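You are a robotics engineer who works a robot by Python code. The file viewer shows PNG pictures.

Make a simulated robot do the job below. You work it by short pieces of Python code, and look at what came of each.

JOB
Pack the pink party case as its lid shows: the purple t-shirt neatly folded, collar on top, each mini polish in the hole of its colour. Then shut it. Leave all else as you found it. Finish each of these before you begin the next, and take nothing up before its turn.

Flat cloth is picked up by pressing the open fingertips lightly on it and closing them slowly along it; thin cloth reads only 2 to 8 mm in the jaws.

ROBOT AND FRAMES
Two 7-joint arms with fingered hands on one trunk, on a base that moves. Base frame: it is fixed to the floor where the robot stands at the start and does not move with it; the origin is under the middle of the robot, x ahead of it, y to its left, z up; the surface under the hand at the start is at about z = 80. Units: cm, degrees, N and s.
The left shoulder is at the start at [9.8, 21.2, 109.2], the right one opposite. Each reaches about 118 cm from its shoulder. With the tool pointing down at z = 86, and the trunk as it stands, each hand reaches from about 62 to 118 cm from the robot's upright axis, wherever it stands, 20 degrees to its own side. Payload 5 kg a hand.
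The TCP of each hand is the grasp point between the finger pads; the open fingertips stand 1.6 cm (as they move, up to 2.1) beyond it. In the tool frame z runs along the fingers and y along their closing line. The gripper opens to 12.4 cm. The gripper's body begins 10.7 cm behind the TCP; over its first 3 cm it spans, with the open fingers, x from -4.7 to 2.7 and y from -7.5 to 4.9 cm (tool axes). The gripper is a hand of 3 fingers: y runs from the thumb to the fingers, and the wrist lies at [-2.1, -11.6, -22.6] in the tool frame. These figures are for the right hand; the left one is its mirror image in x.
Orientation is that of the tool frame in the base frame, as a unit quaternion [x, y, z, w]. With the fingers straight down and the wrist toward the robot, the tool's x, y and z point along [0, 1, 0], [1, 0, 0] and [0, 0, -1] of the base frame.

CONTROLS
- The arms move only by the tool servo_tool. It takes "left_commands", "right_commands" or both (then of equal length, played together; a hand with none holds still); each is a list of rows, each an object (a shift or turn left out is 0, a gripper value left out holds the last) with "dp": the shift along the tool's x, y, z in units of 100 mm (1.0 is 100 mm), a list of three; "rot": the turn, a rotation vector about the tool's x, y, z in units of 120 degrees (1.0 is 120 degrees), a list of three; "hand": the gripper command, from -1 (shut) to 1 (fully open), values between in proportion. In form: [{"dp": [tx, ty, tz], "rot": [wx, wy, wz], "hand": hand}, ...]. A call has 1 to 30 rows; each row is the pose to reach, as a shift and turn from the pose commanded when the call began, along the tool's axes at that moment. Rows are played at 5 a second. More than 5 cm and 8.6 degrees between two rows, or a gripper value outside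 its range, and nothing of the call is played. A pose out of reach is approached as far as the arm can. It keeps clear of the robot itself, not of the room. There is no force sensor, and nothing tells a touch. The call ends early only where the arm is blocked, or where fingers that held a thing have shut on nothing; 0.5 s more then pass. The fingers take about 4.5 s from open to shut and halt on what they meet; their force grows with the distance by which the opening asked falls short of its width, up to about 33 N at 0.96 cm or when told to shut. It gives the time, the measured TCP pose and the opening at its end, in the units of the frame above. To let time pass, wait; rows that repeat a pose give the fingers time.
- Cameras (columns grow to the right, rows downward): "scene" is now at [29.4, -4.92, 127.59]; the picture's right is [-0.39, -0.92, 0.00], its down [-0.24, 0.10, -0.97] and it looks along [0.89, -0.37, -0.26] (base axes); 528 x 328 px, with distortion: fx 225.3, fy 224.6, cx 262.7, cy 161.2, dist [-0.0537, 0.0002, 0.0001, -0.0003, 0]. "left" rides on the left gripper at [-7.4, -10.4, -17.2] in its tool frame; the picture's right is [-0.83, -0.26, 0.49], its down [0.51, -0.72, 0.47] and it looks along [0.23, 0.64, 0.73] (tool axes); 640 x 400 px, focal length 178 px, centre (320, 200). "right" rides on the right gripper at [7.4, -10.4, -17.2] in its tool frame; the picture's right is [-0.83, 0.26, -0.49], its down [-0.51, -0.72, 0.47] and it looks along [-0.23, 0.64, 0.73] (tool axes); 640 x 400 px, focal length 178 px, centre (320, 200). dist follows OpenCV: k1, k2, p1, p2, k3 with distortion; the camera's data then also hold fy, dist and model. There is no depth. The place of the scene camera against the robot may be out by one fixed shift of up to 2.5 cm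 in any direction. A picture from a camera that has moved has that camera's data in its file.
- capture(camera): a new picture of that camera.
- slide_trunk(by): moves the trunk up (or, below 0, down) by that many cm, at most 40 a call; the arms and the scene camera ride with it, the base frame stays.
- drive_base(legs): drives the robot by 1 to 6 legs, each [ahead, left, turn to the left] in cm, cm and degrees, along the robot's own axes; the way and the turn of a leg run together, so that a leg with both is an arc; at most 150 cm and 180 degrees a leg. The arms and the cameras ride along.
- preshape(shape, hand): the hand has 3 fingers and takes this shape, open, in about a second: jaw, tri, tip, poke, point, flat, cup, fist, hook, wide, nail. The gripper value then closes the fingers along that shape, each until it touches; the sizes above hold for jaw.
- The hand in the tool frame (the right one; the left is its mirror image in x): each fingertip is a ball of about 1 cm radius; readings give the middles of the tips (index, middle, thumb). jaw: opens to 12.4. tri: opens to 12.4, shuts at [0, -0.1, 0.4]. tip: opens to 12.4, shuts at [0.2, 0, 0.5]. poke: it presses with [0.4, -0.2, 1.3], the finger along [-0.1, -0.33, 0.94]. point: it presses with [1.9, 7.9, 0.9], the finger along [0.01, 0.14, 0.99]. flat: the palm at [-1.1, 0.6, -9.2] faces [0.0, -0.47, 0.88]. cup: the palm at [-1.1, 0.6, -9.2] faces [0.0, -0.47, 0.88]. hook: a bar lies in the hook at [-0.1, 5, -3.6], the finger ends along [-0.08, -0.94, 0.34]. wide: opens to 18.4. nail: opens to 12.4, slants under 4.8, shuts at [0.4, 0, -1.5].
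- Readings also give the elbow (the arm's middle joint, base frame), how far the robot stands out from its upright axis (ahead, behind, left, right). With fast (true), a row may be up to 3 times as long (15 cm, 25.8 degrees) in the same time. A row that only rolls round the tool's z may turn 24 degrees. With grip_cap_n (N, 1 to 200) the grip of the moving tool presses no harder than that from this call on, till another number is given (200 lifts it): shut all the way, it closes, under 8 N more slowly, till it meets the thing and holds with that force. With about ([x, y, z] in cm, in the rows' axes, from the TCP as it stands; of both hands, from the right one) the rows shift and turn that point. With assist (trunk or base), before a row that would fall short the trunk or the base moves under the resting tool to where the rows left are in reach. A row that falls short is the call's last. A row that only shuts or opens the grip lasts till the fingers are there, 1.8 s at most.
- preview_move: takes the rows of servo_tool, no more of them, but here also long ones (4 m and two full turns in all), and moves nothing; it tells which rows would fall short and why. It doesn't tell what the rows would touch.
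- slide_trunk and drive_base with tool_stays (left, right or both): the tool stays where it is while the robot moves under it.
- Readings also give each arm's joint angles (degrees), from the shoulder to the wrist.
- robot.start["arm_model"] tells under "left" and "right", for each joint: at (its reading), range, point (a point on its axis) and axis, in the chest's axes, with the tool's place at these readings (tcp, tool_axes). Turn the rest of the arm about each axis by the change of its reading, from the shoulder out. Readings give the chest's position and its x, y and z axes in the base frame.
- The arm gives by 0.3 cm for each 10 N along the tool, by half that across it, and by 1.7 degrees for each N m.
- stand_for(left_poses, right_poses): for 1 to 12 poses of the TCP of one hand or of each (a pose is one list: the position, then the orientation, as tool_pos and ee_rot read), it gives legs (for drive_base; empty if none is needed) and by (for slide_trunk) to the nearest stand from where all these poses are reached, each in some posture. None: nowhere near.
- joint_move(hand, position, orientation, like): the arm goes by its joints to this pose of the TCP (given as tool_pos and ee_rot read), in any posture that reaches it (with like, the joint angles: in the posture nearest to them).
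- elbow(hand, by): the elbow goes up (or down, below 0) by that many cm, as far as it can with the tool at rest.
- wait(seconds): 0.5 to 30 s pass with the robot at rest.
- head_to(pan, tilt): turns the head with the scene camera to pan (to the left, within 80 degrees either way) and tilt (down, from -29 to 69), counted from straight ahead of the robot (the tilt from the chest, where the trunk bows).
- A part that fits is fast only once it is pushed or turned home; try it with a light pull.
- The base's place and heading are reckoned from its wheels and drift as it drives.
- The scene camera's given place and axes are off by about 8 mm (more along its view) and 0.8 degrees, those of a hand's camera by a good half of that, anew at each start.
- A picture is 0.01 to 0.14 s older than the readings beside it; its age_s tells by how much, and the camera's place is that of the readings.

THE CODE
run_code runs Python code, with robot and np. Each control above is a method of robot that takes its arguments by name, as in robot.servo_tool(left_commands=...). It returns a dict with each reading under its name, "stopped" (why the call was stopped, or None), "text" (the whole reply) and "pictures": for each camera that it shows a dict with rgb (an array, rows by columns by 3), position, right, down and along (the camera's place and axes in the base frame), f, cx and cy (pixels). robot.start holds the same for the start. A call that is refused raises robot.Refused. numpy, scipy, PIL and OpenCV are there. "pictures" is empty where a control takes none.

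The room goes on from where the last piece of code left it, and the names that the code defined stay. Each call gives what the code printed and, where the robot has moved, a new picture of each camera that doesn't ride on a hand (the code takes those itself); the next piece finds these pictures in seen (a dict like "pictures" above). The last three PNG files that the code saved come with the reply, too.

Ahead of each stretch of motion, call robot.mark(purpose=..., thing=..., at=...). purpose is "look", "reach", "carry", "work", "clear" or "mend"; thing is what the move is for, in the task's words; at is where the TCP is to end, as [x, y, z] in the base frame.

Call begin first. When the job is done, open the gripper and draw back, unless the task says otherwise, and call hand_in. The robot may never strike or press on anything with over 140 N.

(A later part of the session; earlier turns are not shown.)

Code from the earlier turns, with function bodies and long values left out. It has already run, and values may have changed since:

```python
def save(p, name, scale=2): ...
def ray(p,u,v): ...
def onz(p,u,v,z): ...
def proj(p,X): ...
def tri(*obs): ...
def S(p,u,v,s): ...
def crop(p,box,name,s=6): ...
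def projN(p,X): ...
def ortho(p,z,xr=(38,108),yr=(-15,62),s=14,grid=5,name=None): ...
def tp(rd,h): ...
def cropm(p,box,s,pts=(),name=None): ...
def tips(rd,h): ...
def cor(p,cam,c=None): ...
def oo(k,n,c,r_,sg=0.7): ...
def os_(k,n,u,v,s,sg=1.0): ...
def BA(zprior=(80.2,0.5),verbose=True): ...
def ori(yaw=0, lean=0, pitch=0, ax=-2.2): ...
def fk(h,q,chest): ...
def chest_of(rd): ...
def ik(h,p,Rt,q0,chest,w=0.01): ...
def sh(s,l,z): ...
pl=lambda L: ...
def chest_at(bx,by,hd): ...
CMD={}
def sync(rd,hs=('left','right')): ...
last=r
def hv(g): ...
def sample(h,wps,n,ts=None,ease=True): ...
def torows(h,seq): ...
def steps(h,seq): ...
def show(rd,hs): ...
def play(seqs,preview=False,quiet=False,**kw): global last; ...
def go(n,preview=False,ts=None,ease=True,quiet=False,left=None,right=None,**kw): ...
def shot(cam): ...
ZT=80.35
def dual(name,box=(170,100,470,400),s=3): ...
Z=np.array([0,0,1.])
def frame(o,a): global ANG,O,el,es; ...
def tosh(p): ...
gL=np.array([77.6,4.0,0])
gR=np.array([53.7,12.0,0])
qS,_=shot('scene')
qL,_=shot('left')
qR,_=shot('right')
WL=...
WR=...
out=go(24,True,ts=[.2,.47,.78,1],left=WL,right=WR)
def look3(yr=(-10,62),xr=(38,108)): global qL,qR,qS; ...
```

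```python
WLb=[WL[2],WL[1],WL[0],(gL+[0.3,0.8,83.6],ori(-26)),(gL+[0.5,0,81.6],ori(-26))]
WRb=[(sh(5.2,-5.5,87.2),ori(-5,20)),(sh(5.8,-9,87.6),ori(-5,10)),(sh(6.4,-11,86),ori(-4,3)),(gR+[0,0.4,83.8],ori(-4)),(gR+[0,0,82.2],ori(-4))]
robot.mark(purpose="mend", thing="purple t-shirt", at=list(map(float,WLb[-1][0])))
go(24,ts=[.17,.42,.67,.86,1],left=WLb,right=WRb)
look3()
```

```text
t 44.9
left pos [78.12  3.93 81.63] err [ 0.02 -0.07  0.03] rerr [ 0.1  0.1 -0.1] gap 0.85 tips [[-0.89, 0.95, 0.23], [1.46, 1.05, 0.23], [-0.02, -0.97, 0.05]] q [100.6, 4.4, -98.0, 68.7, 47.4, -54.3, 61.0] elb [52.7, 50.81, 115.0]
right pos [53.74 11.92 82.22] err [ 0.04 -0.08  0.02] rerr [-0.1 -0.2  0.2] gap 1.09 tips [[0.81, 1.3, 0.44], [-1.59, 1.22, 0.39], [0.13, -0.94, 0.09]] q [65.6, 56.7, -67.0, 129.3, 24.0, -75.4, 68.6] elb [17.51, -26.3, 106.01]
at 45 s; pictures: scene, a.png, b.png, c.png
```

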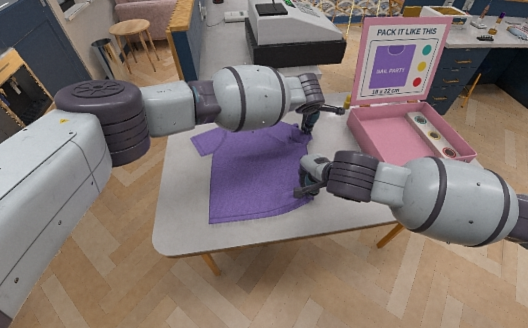

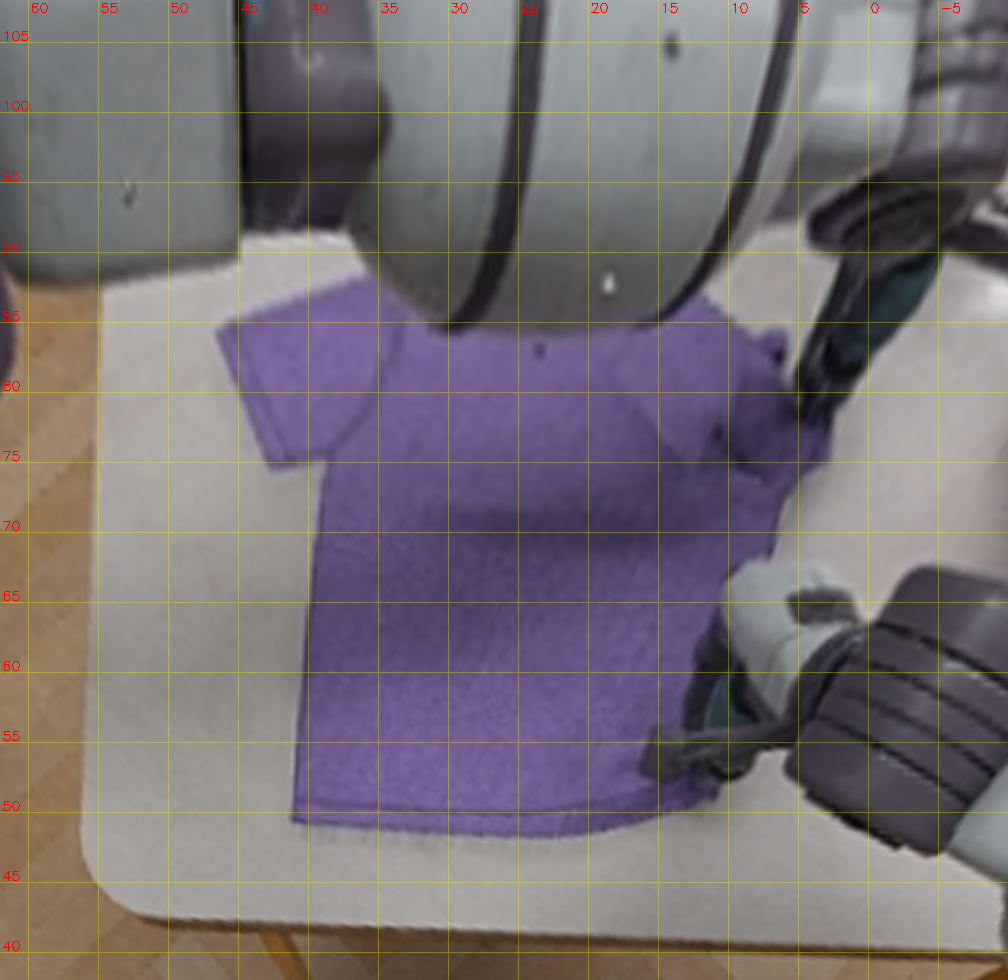

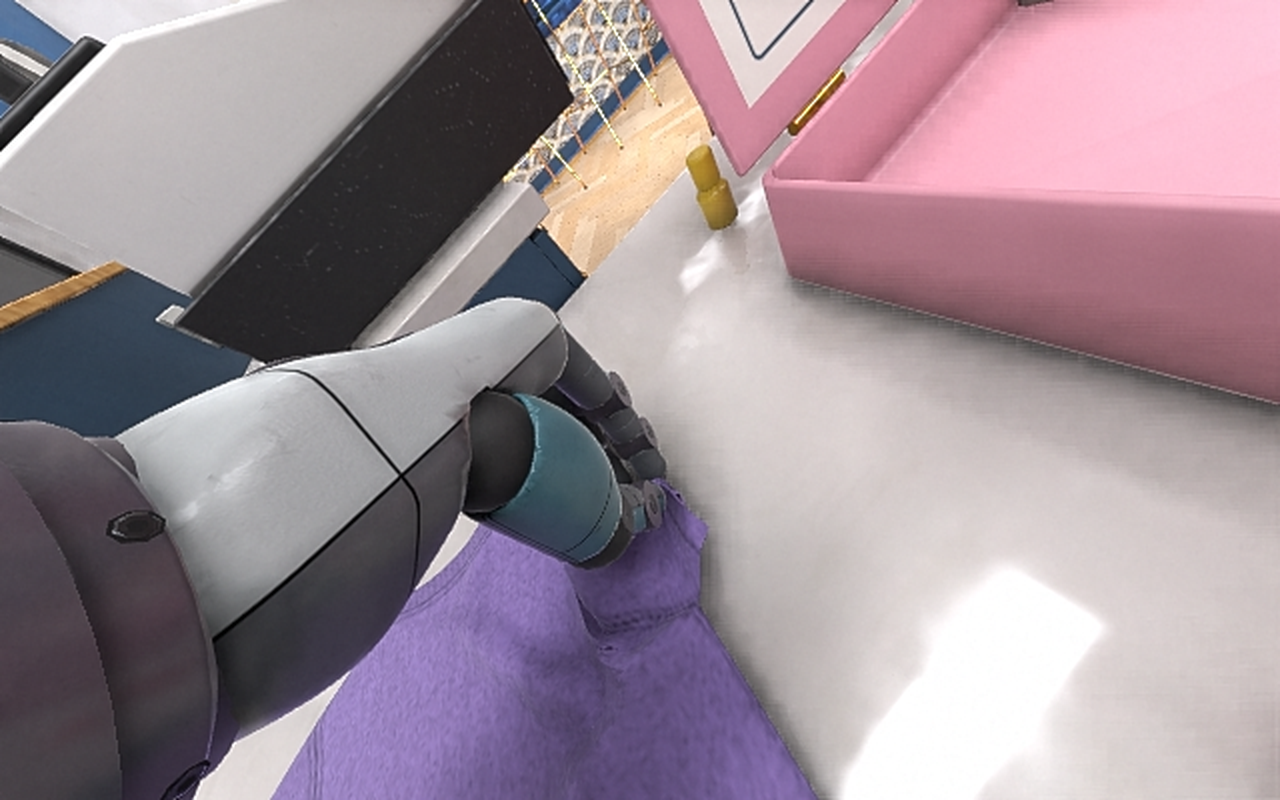

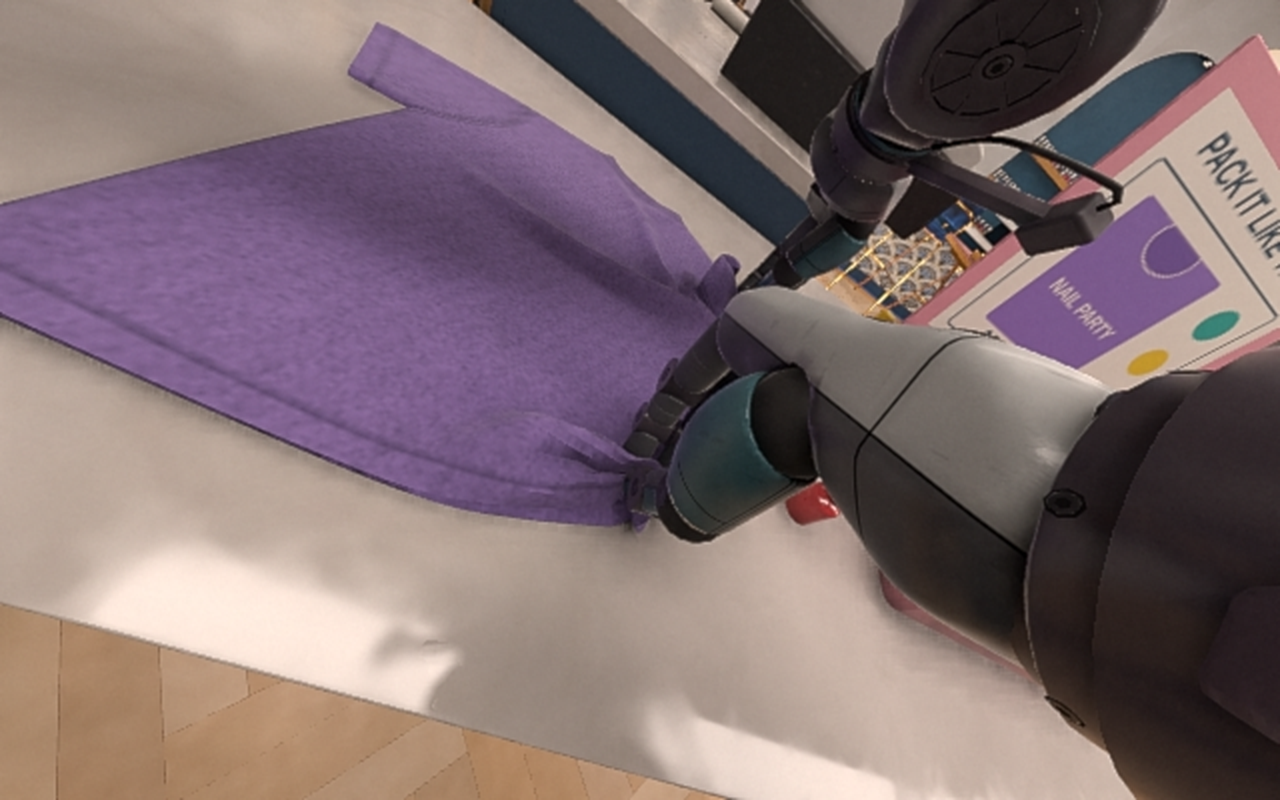

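```python
robot.mark(purpose="mend", thing="purple t-shirt", at=[80.5,2.3,84.5])
go(14,ease=False,ts=[.35,1],left=[([80.3,2.3,84.5],ori(-26),0),([80.8,2.0,84.7],ori(-26),5)],right=[(gR+[0.5,0.3,82.6],None,0),(gR+[0.3,0.3,82.6],None,5)])
WL=[([80.8,2.5,88],ori(-32),5),([80.5,4,94],ori(-75),5)]
WR=[(gR+[0,0.5,86],ori(2),5),([52.5,13,93],ori(50),5)]
out=go(14,True,ts=[.3,1],left=WL,right=WR)
if 'every row' in out['text']:
    go(14,ts=[.3,1],left=WL,right=WR)
look3()
```

```text
t 50.4
left pos [80.76  1.97 84.67] err [-0.04 -0.03 -0.03] rerr [ 0.1  0.1 -0.1] gap 4.9 tips [[-0.82, 3.54, 0.47], [1.6, 3.51, 0.41], [0.04, -3.62, 0.28]] q [101.9, 1.2, -95.7, 62.4, 51.1, -54.4, 55.7] elb [52.71, 48.1, 116.21]
right pos [54.02 12.23 82.62] err [ 0.02 -0.07  0.02] rerr [-0.1 -0.2  0.2] gap 4.79 tips [[0.92, 3.51, 0.48], [-1.59, 3.5, 0.49], [-0.04, -3.49, 0.45]] q [66.0, 56.1, -66.7, 129.2, 24.4, -76.1, 68.4] elb [17.89, -26.1, 105.89]
{'left': array([0.9, 5.5]), 'right': array([0.9, 6.1])}
every row is in reach
left fingertips at the last pose, as now bent (base frame): [[80.6, 0.4, 93.5], [83.0, 1.0, 93.5], [79.6, 7.4, 93.7]]
right fingertips at the last pose, as now bent (base frame): [[54.1, 16.2, 92.5], [56.0, 14.6, 92.5], [50.2, 10.3, 92.6]]
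t 53.7
left pos [80.52  3.95 94.01] err [ 0.02 -0.05  0.01] rerr [-0.1 -0.1 -0.2] gap 4.9 tips [[-0.82, 3.54, 0.47], [1.6, 3.51, 0.41], [0.04, -3.62, 0.28]] q [104.2, 5.4, -84.7, 57.9, 91.3, -52.9, -20.8] elb [53.72, 51.6, 118.61]
right pos [52.5  12.95 93.03] err [ 0.   -0.05  0.03] rerr [0.1 0.1 0.1] gap 4.79 tips [[0.92, 3.51, 0.48], [-1.59, 3.5, 0.49], [-0.04, -3.49, 0.45]] q [81.4, 65.2, -67.7, 126.9, 72.9, -54.4, 2.7] elb [17.01, -30.19, 115.41]
at 54 s; pictures: scene, a.png, b.png, c.png
```

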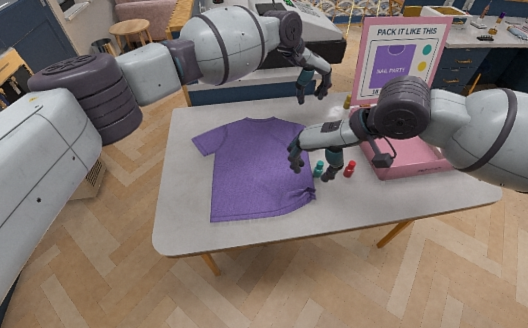

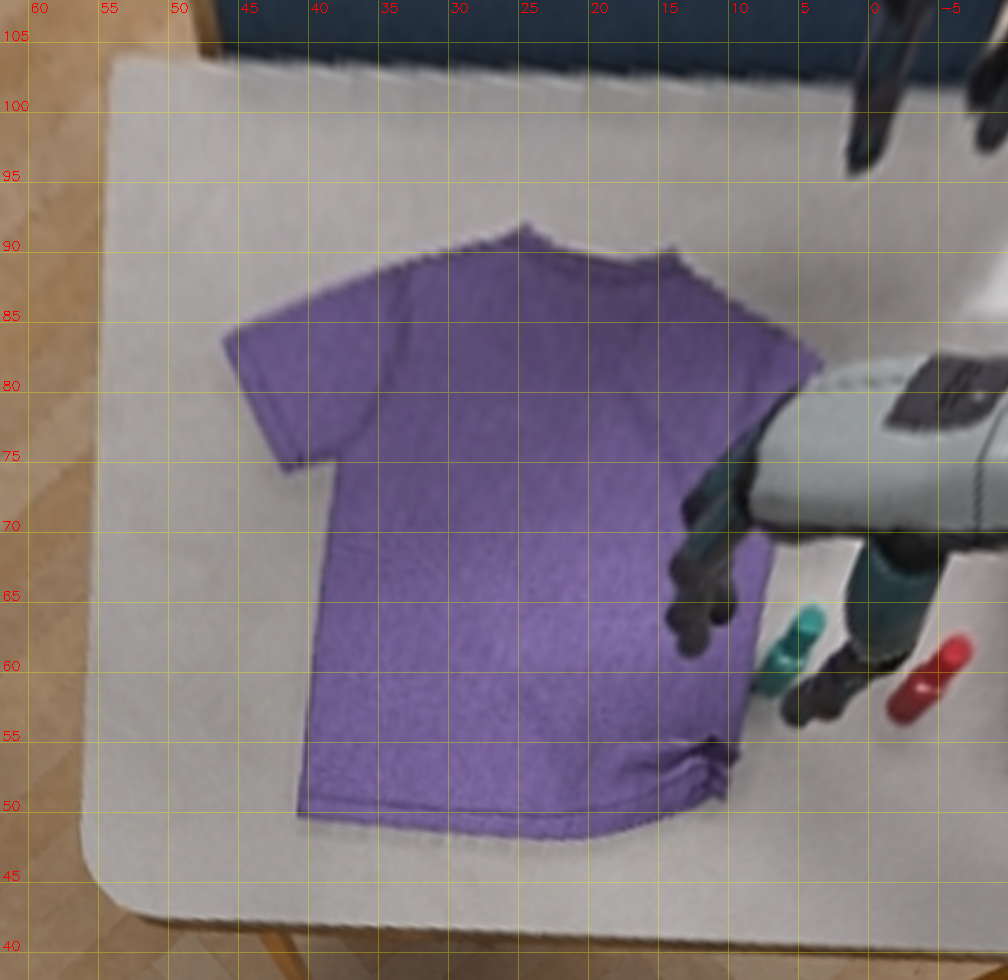

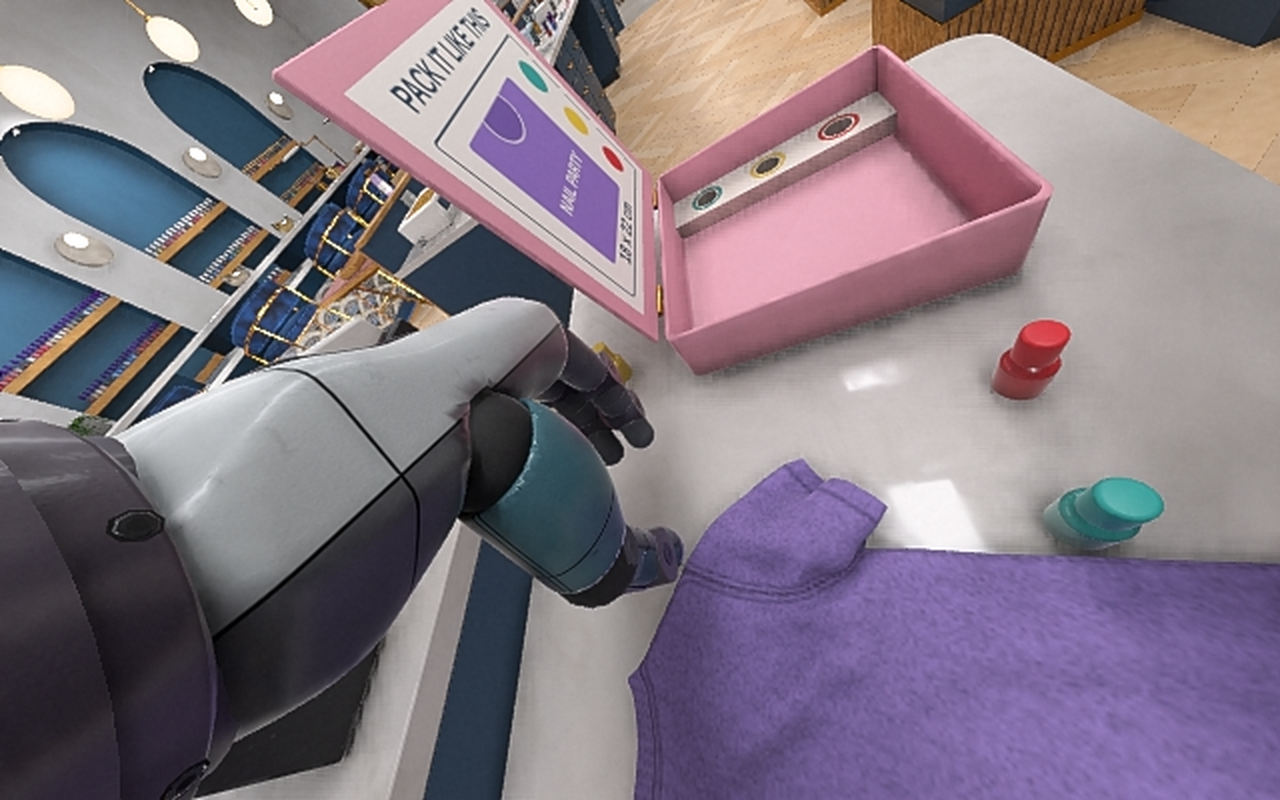

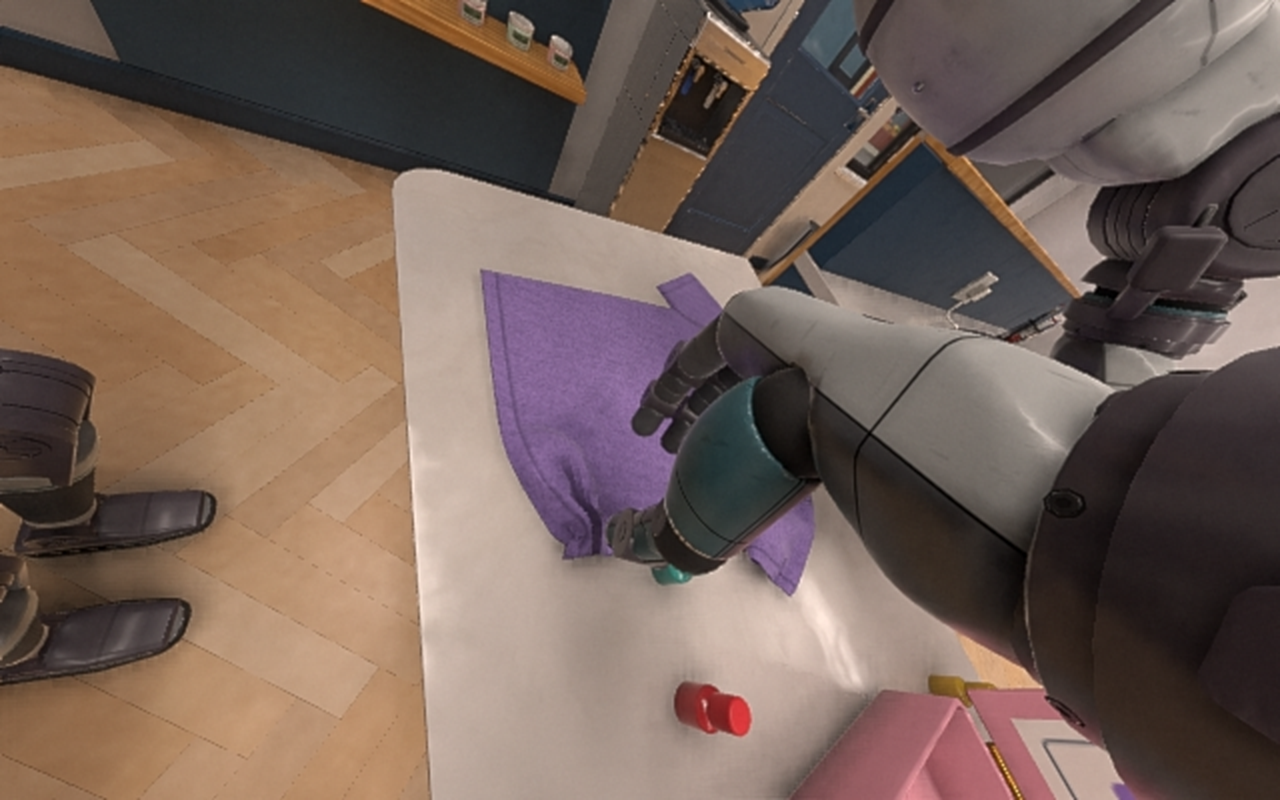

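```python
ortho(qL,80.3,xr=(55,100),yr=(-10,35),s=22,name='a.png')
ortho(qR,80.5,xr=(42,87),yr=(-10,45),s=20,name='b.png')
cropm(qS,(270,110,340,220),10,(),'c.png')
```

```text
at 54 s; pictures: a.png, b.png, c.png
```

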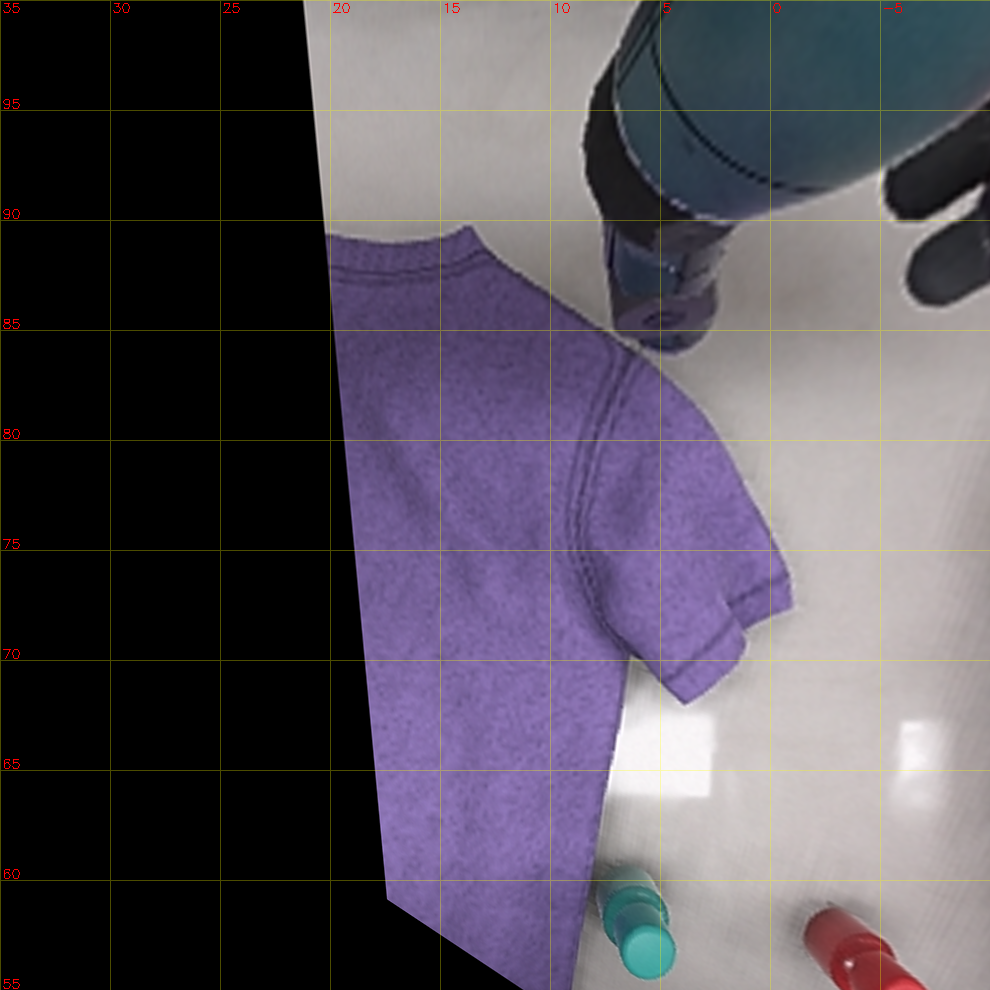

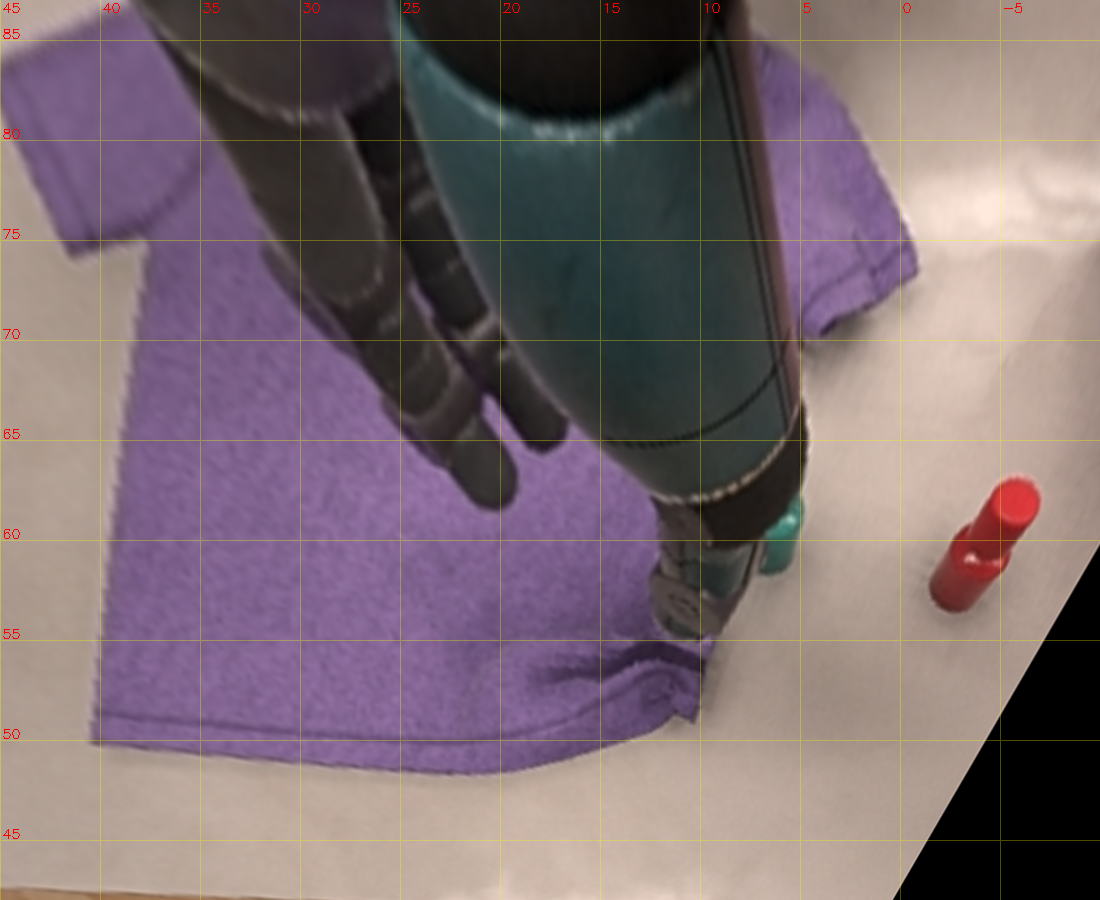

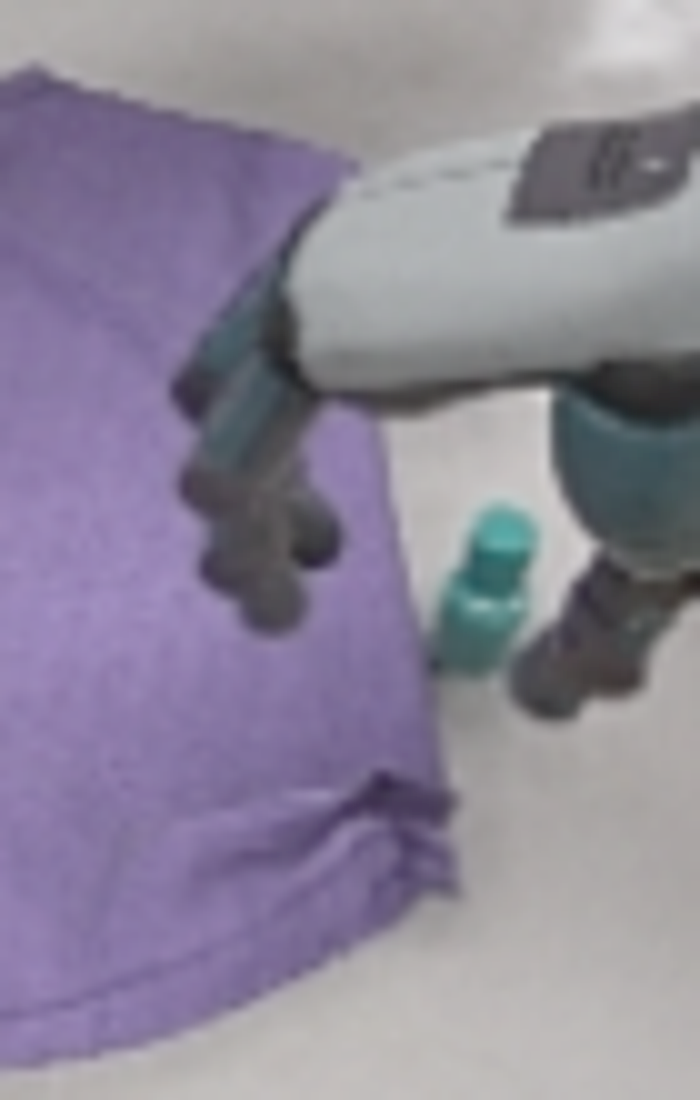

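```python
def ydir(yaw): return np.array([np.cos(np.radians(yaw)),np.sin(np.radians(yaw)),0])
frame((48.15,24.1),-6.7)
gL=np.array([72.5,-2.2,0])-3.5*ydir(-120); gR=np.array([51.7,10.9,0])+3.5*ydir(105)
print(gL,gR)
WL=[(gL+87*Z,ori(-118),5),(gL+81.1*Z,ori(-120),5),([81,3,84],ori(-100),0),(sh(33,-9,90),ori(-97,15,ax=ANG)),(sh(33,2.5,84),ori(-95,30,ax=ANG))]
WR=[(gR+87*Z,ori(100),5),(gR+81.8*Z,ori(105),5),(sh(2.5,-14,82),ori(83),0),(sh(2.5,-9,85),ori(83,15,ax=ANG)),(sh(2.5,-5,83),ori(83,40,ax=ANG))]
go(30,True,ts=[.2,.3,.5,.75,1],left=WL,right=WR)
ch=chest_of(last)
for h,L in [('left',WL),('right',WR)]:
    q=last[h+'_joint angles']
    for w in L:
        q,e=ik(h,np.array(w[0],float),w[1],q,ch); J=fk(h,q,ch)[2]; print('  ',h,round(e,1),q.round(0),J[3].round(0),J[5].round(0))
```

```text
[74.25        0.83108891  0.        ] [50.79413334 14.28074039  0.        ]
{'left': array([2.8, 7.2]), 'right': array([2.5, 8.4])}
every row is in reach
left fingertips at the last pose, as now bent (base frame): [[80.2, 19.5, 85.3], [82.5, 19.3, 85.3], [81.5, 25.7, 81.9]]
right fingertips at the last pose, as now bent (base frame): [[49.5, 21.2, 80.4], [51.9, 20.9, 80.4], [49.7, 15.9, 84.9]]
   left 0.0 [ 98.  -7. -76.  37. 103. -74. -75.] [ 50.  41. 114.] [ 82.  10. 110.]
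   left 0.0 [ 95. -12. -74.  25. 101. -74. -84.] [ 48.  37. 112.] [ 82.  10. 104.]
   left 0.0 [ 97.  -9. -72.  26.  98. -66. -69.] [ 50.  40. 114.] [ 85.  14. 107.]
   left 0.0 [ 89.  11. -63.  57. 101. -63. -62.] [ 51.  57. 108.] [ 84.  28. 109.]
   left 0.0 [ 77.  18. -48.  55. 110. -67. -79.] [ 46.  64. 101.] [85. 44. 98.]
   right 0.0 [ 78.  56. -66. 113. 100. -70. -59.] [ 22. -26. 110.] [ 55.   3. 110.]
   right 0.0 [ 75.  54. -68. 109.  99. -70. -67.] [ 22. -25. 108.] [ 56.   4. 104.]
   right 0.0 [ 70.  63. -66. 116.  94. -57. -50.] [ 15. -29. 111.] [ 50.  -2. 105.]
   right 0.0 [ 80.  54. -72. 120.  78. -71. -29.] [ 24. -25. 110.] [ 51.   9. 110.]
   right 0.0 [ 93.  38. -89. 115.  68. -89. -11.] [ 36. -17. 112.] [ 53.  24. 108.]
at 54 s; pictures: scene
```

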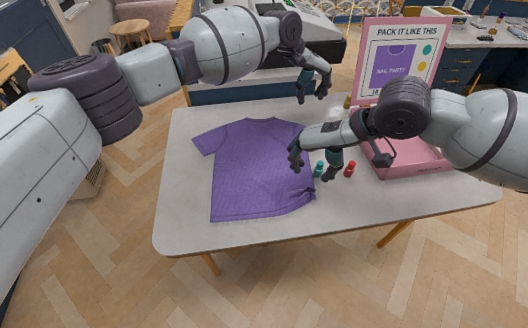

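```python
robot.mark(purpose="mend", thing="purple t-shirt", at=[74.25,0.83,81.2])
go(14,ts=[.7,1],left=[(gL+86*Z,ori(-116),5),(gL+81.7*Z,ori(-120),5)],right=[(gR+86*Z,ori(100),5),(gR+82.2*Z,ori(105),5)])
qL,_=shot('left'); qR,_=shot('right'); dual('a.png',box=(230,140,420,330),s=5)
```

```text
t 57.1
left pos [74.23  0.81 81.67] err [-0.02 -0.02 -0.03] rerr [-0.2  0.3 -0.1] gap 4.9 tips [[-0.82, 3.54, 0.47], [1.6, 3.51, 0.41], [0.04, -3.62, 0.28]] q [96.6, -12.0, -81.3, 25.5, 109.1, -73.2, -84.9] elb [48.81, 37.6, 113.29]
right pos [50.85 14.2  82.16] err [ 0.06 -0.08 -0.04] rerr [ 0.2 -0.1  0.1] gap 4.83 tips [[0.92, 3.51, 0.48], [-1.59, 3.5, 0.49], [-0.04, -3.49, 0.45]] q [78.4, 54.3, -72.1, 108.9, 101.0, -67.9, -67.6] elb [22.9, -25.6, 109.8]
at 57 s; pictures: scene, a.png
```

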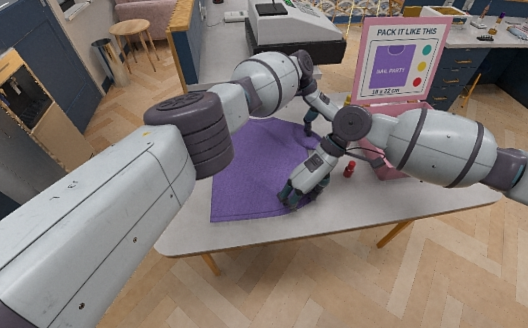

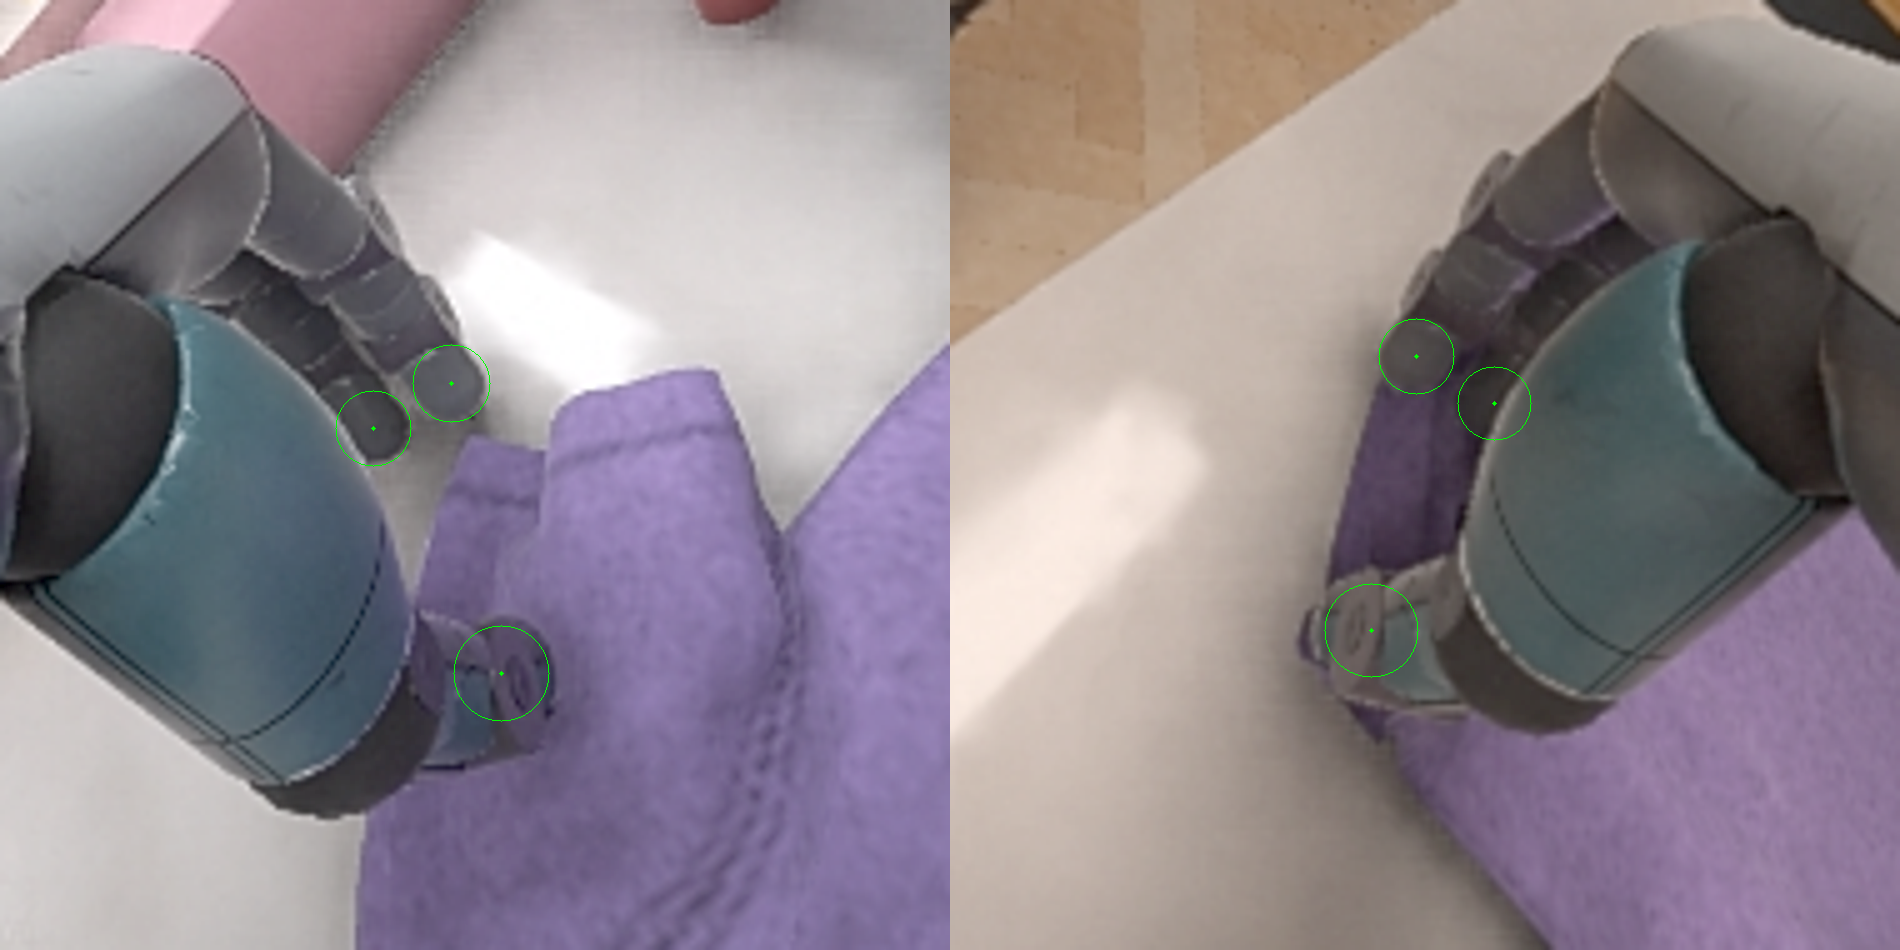

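```python
go(2,left=[(gL+81.0*Z,)],right=[(gR+81.7*Z,)])
```

```text
t 57.9
left pos [74.18  0.81 81.13] err [-0.07 -0.02  0.13] rerr [-0.2  0.3 -0.1] gap 4.93 tips [[-0.82, 3.54, 0.47], [1.6, 3.51, 0.41], [0.04, -3.62, 0.28]] q [96.2, -12.6, -81.1, 24.2, 108.9, -73.2, -85.7] elb [48.5, 37.2, 113.08]
right pos [50.83 14.25 81.94] err [ 0.04 -0.03  0.24] rerr [ 0.3 -0.2  0.1] gap 4.83 tips [[0.93, 3.43, 0.51], [-1.59, 3.5, 0.49], [0.0, -3.6, 0.38]] q [78.2, 54.2, -72.1, 108.7, 100.8, -67.7, -67.8] elb [22.91, -25.62, 109.69]
at 58 s; pictures: scene
```

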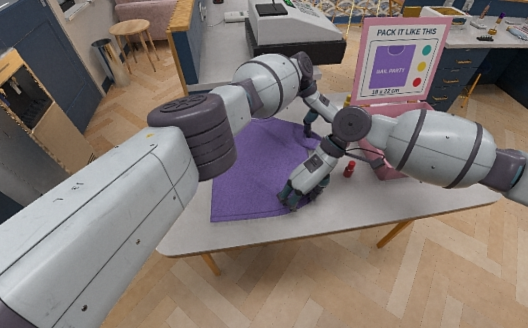

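```python
g2=gL-1.9*ydir(-120)
go(11,ease=False,ts=[.73,.85,1],left=[(g2+80.95*Z,None,1.2),(g2+80.95*Z,None,0),(g2+80.95*Z,None,0)],grip_cap_n=8)
qL,_=shot('left'); cropm(qL,(250,160,420,330),6,tips(last,'left'),'a.png')
```

```text
t 60.6
left pos [75.19  2.47 80.98] err [-0.01 -0.01  0.03] rerr [-0.1  0.3 -0.1] gap 2.14 tips [[-0.85, 1.55, 0.35], [1.5, 1.95, 0.44], [-0.08, -1.37, 0.14]] q [96.2, -11.5, -80.5, 24.1, 108.6, -73.9, -86.8] elb [48.81, 38.01, 113.12]
at 61 s; pictures: scene, a.png
```

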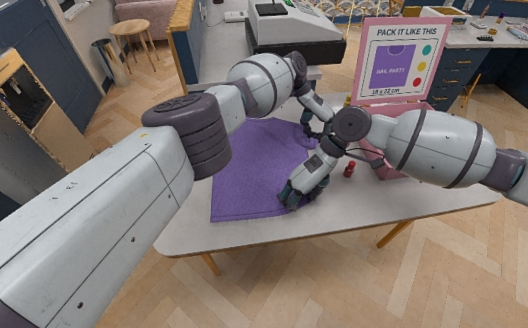

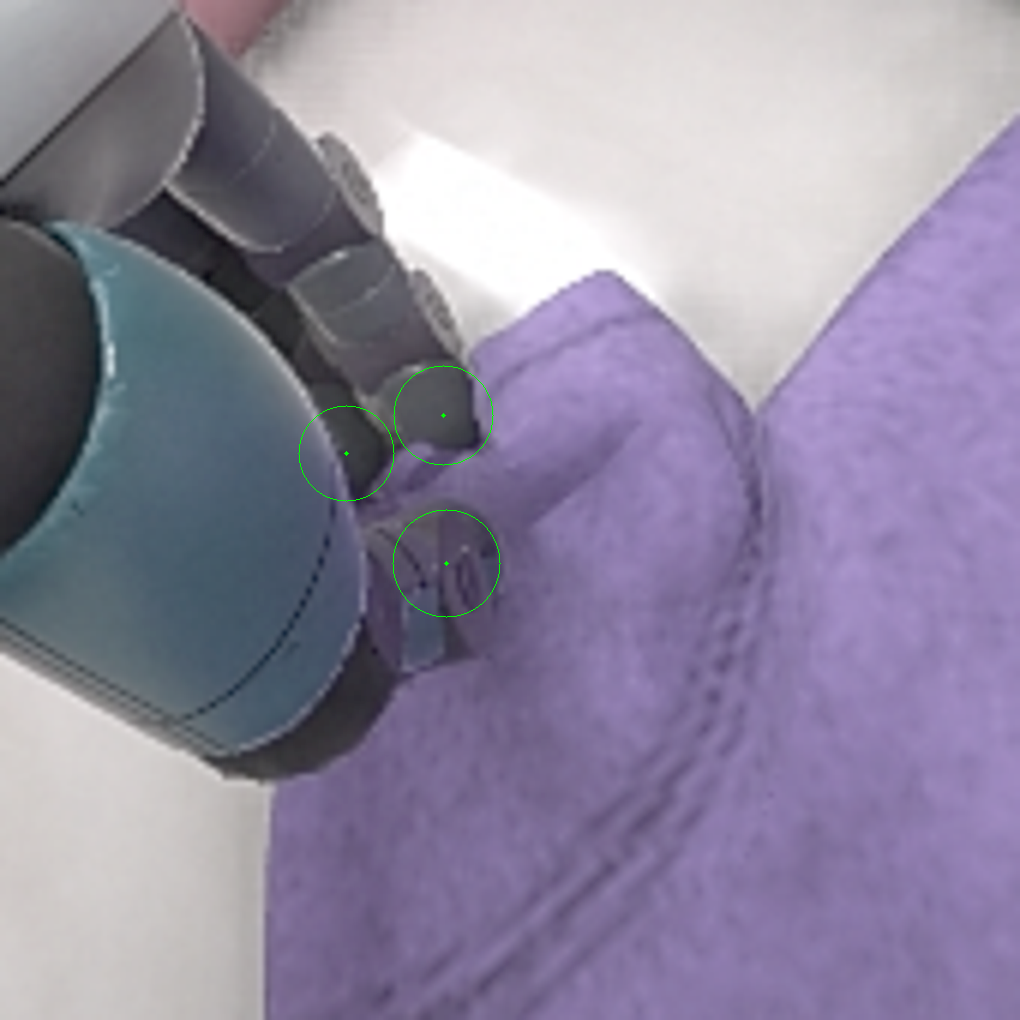

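```python
robot.mark(purpose="mend", thing="purple t-shirt", at=[79,1.8,82.6])
go(12,ts=[.3,1],left=[([75.8,2.4,82.4],ori(-117)),([79,1.8,82.6],ori(-99))],right=[([50.1,14.1,81.8],ori(100)),([47.9,13.4,81.8],ori(84))])
qS,_=shot('scene');qL,_=shot('left'); qR,_=shot('right'); dual('a.png',box=(230,140,420,330),s=5)
ortho(qR,80.5,xr=(42,87),yr=(-10,45),s=20,name='b.png'); ortho(qL,80.2,xr=(45,100),yr=(-10,35),s=20,name='c.png')
```

```text
t 63.7
left pos [79.01  1.75 82.66] err [ 0.01 -0.05  0.06] rerr [ 0.1  0.1 -0.2] gap 0.51 tips [[-0.93, 1.01, 0.53], [1.49, 1.13, 0.34], [0.04, -0.98, 0.18]] q [97.3, -7.2, -82.8, 31.6, 106.7, -61.1, -65.0] elb [50.3, 41.38, 113.59]
right pos [47.89 13.41 81.94] err [-0.01  0.01  0.14] rerr [ 0.3 -0.   0. ] gap 4.96 tips [[0.8, 3.43, 0.46], [-1.62, 3.55, 0.45], [0.0, -3.6, 0.38]] q [74.8, 62.0, -72.5, 117.9, 91.9, -53.9, -46.1] elb [17.3, -28.81, 111.61]
at 64 s; pictures: scene, a.png, b.png, c.png
```

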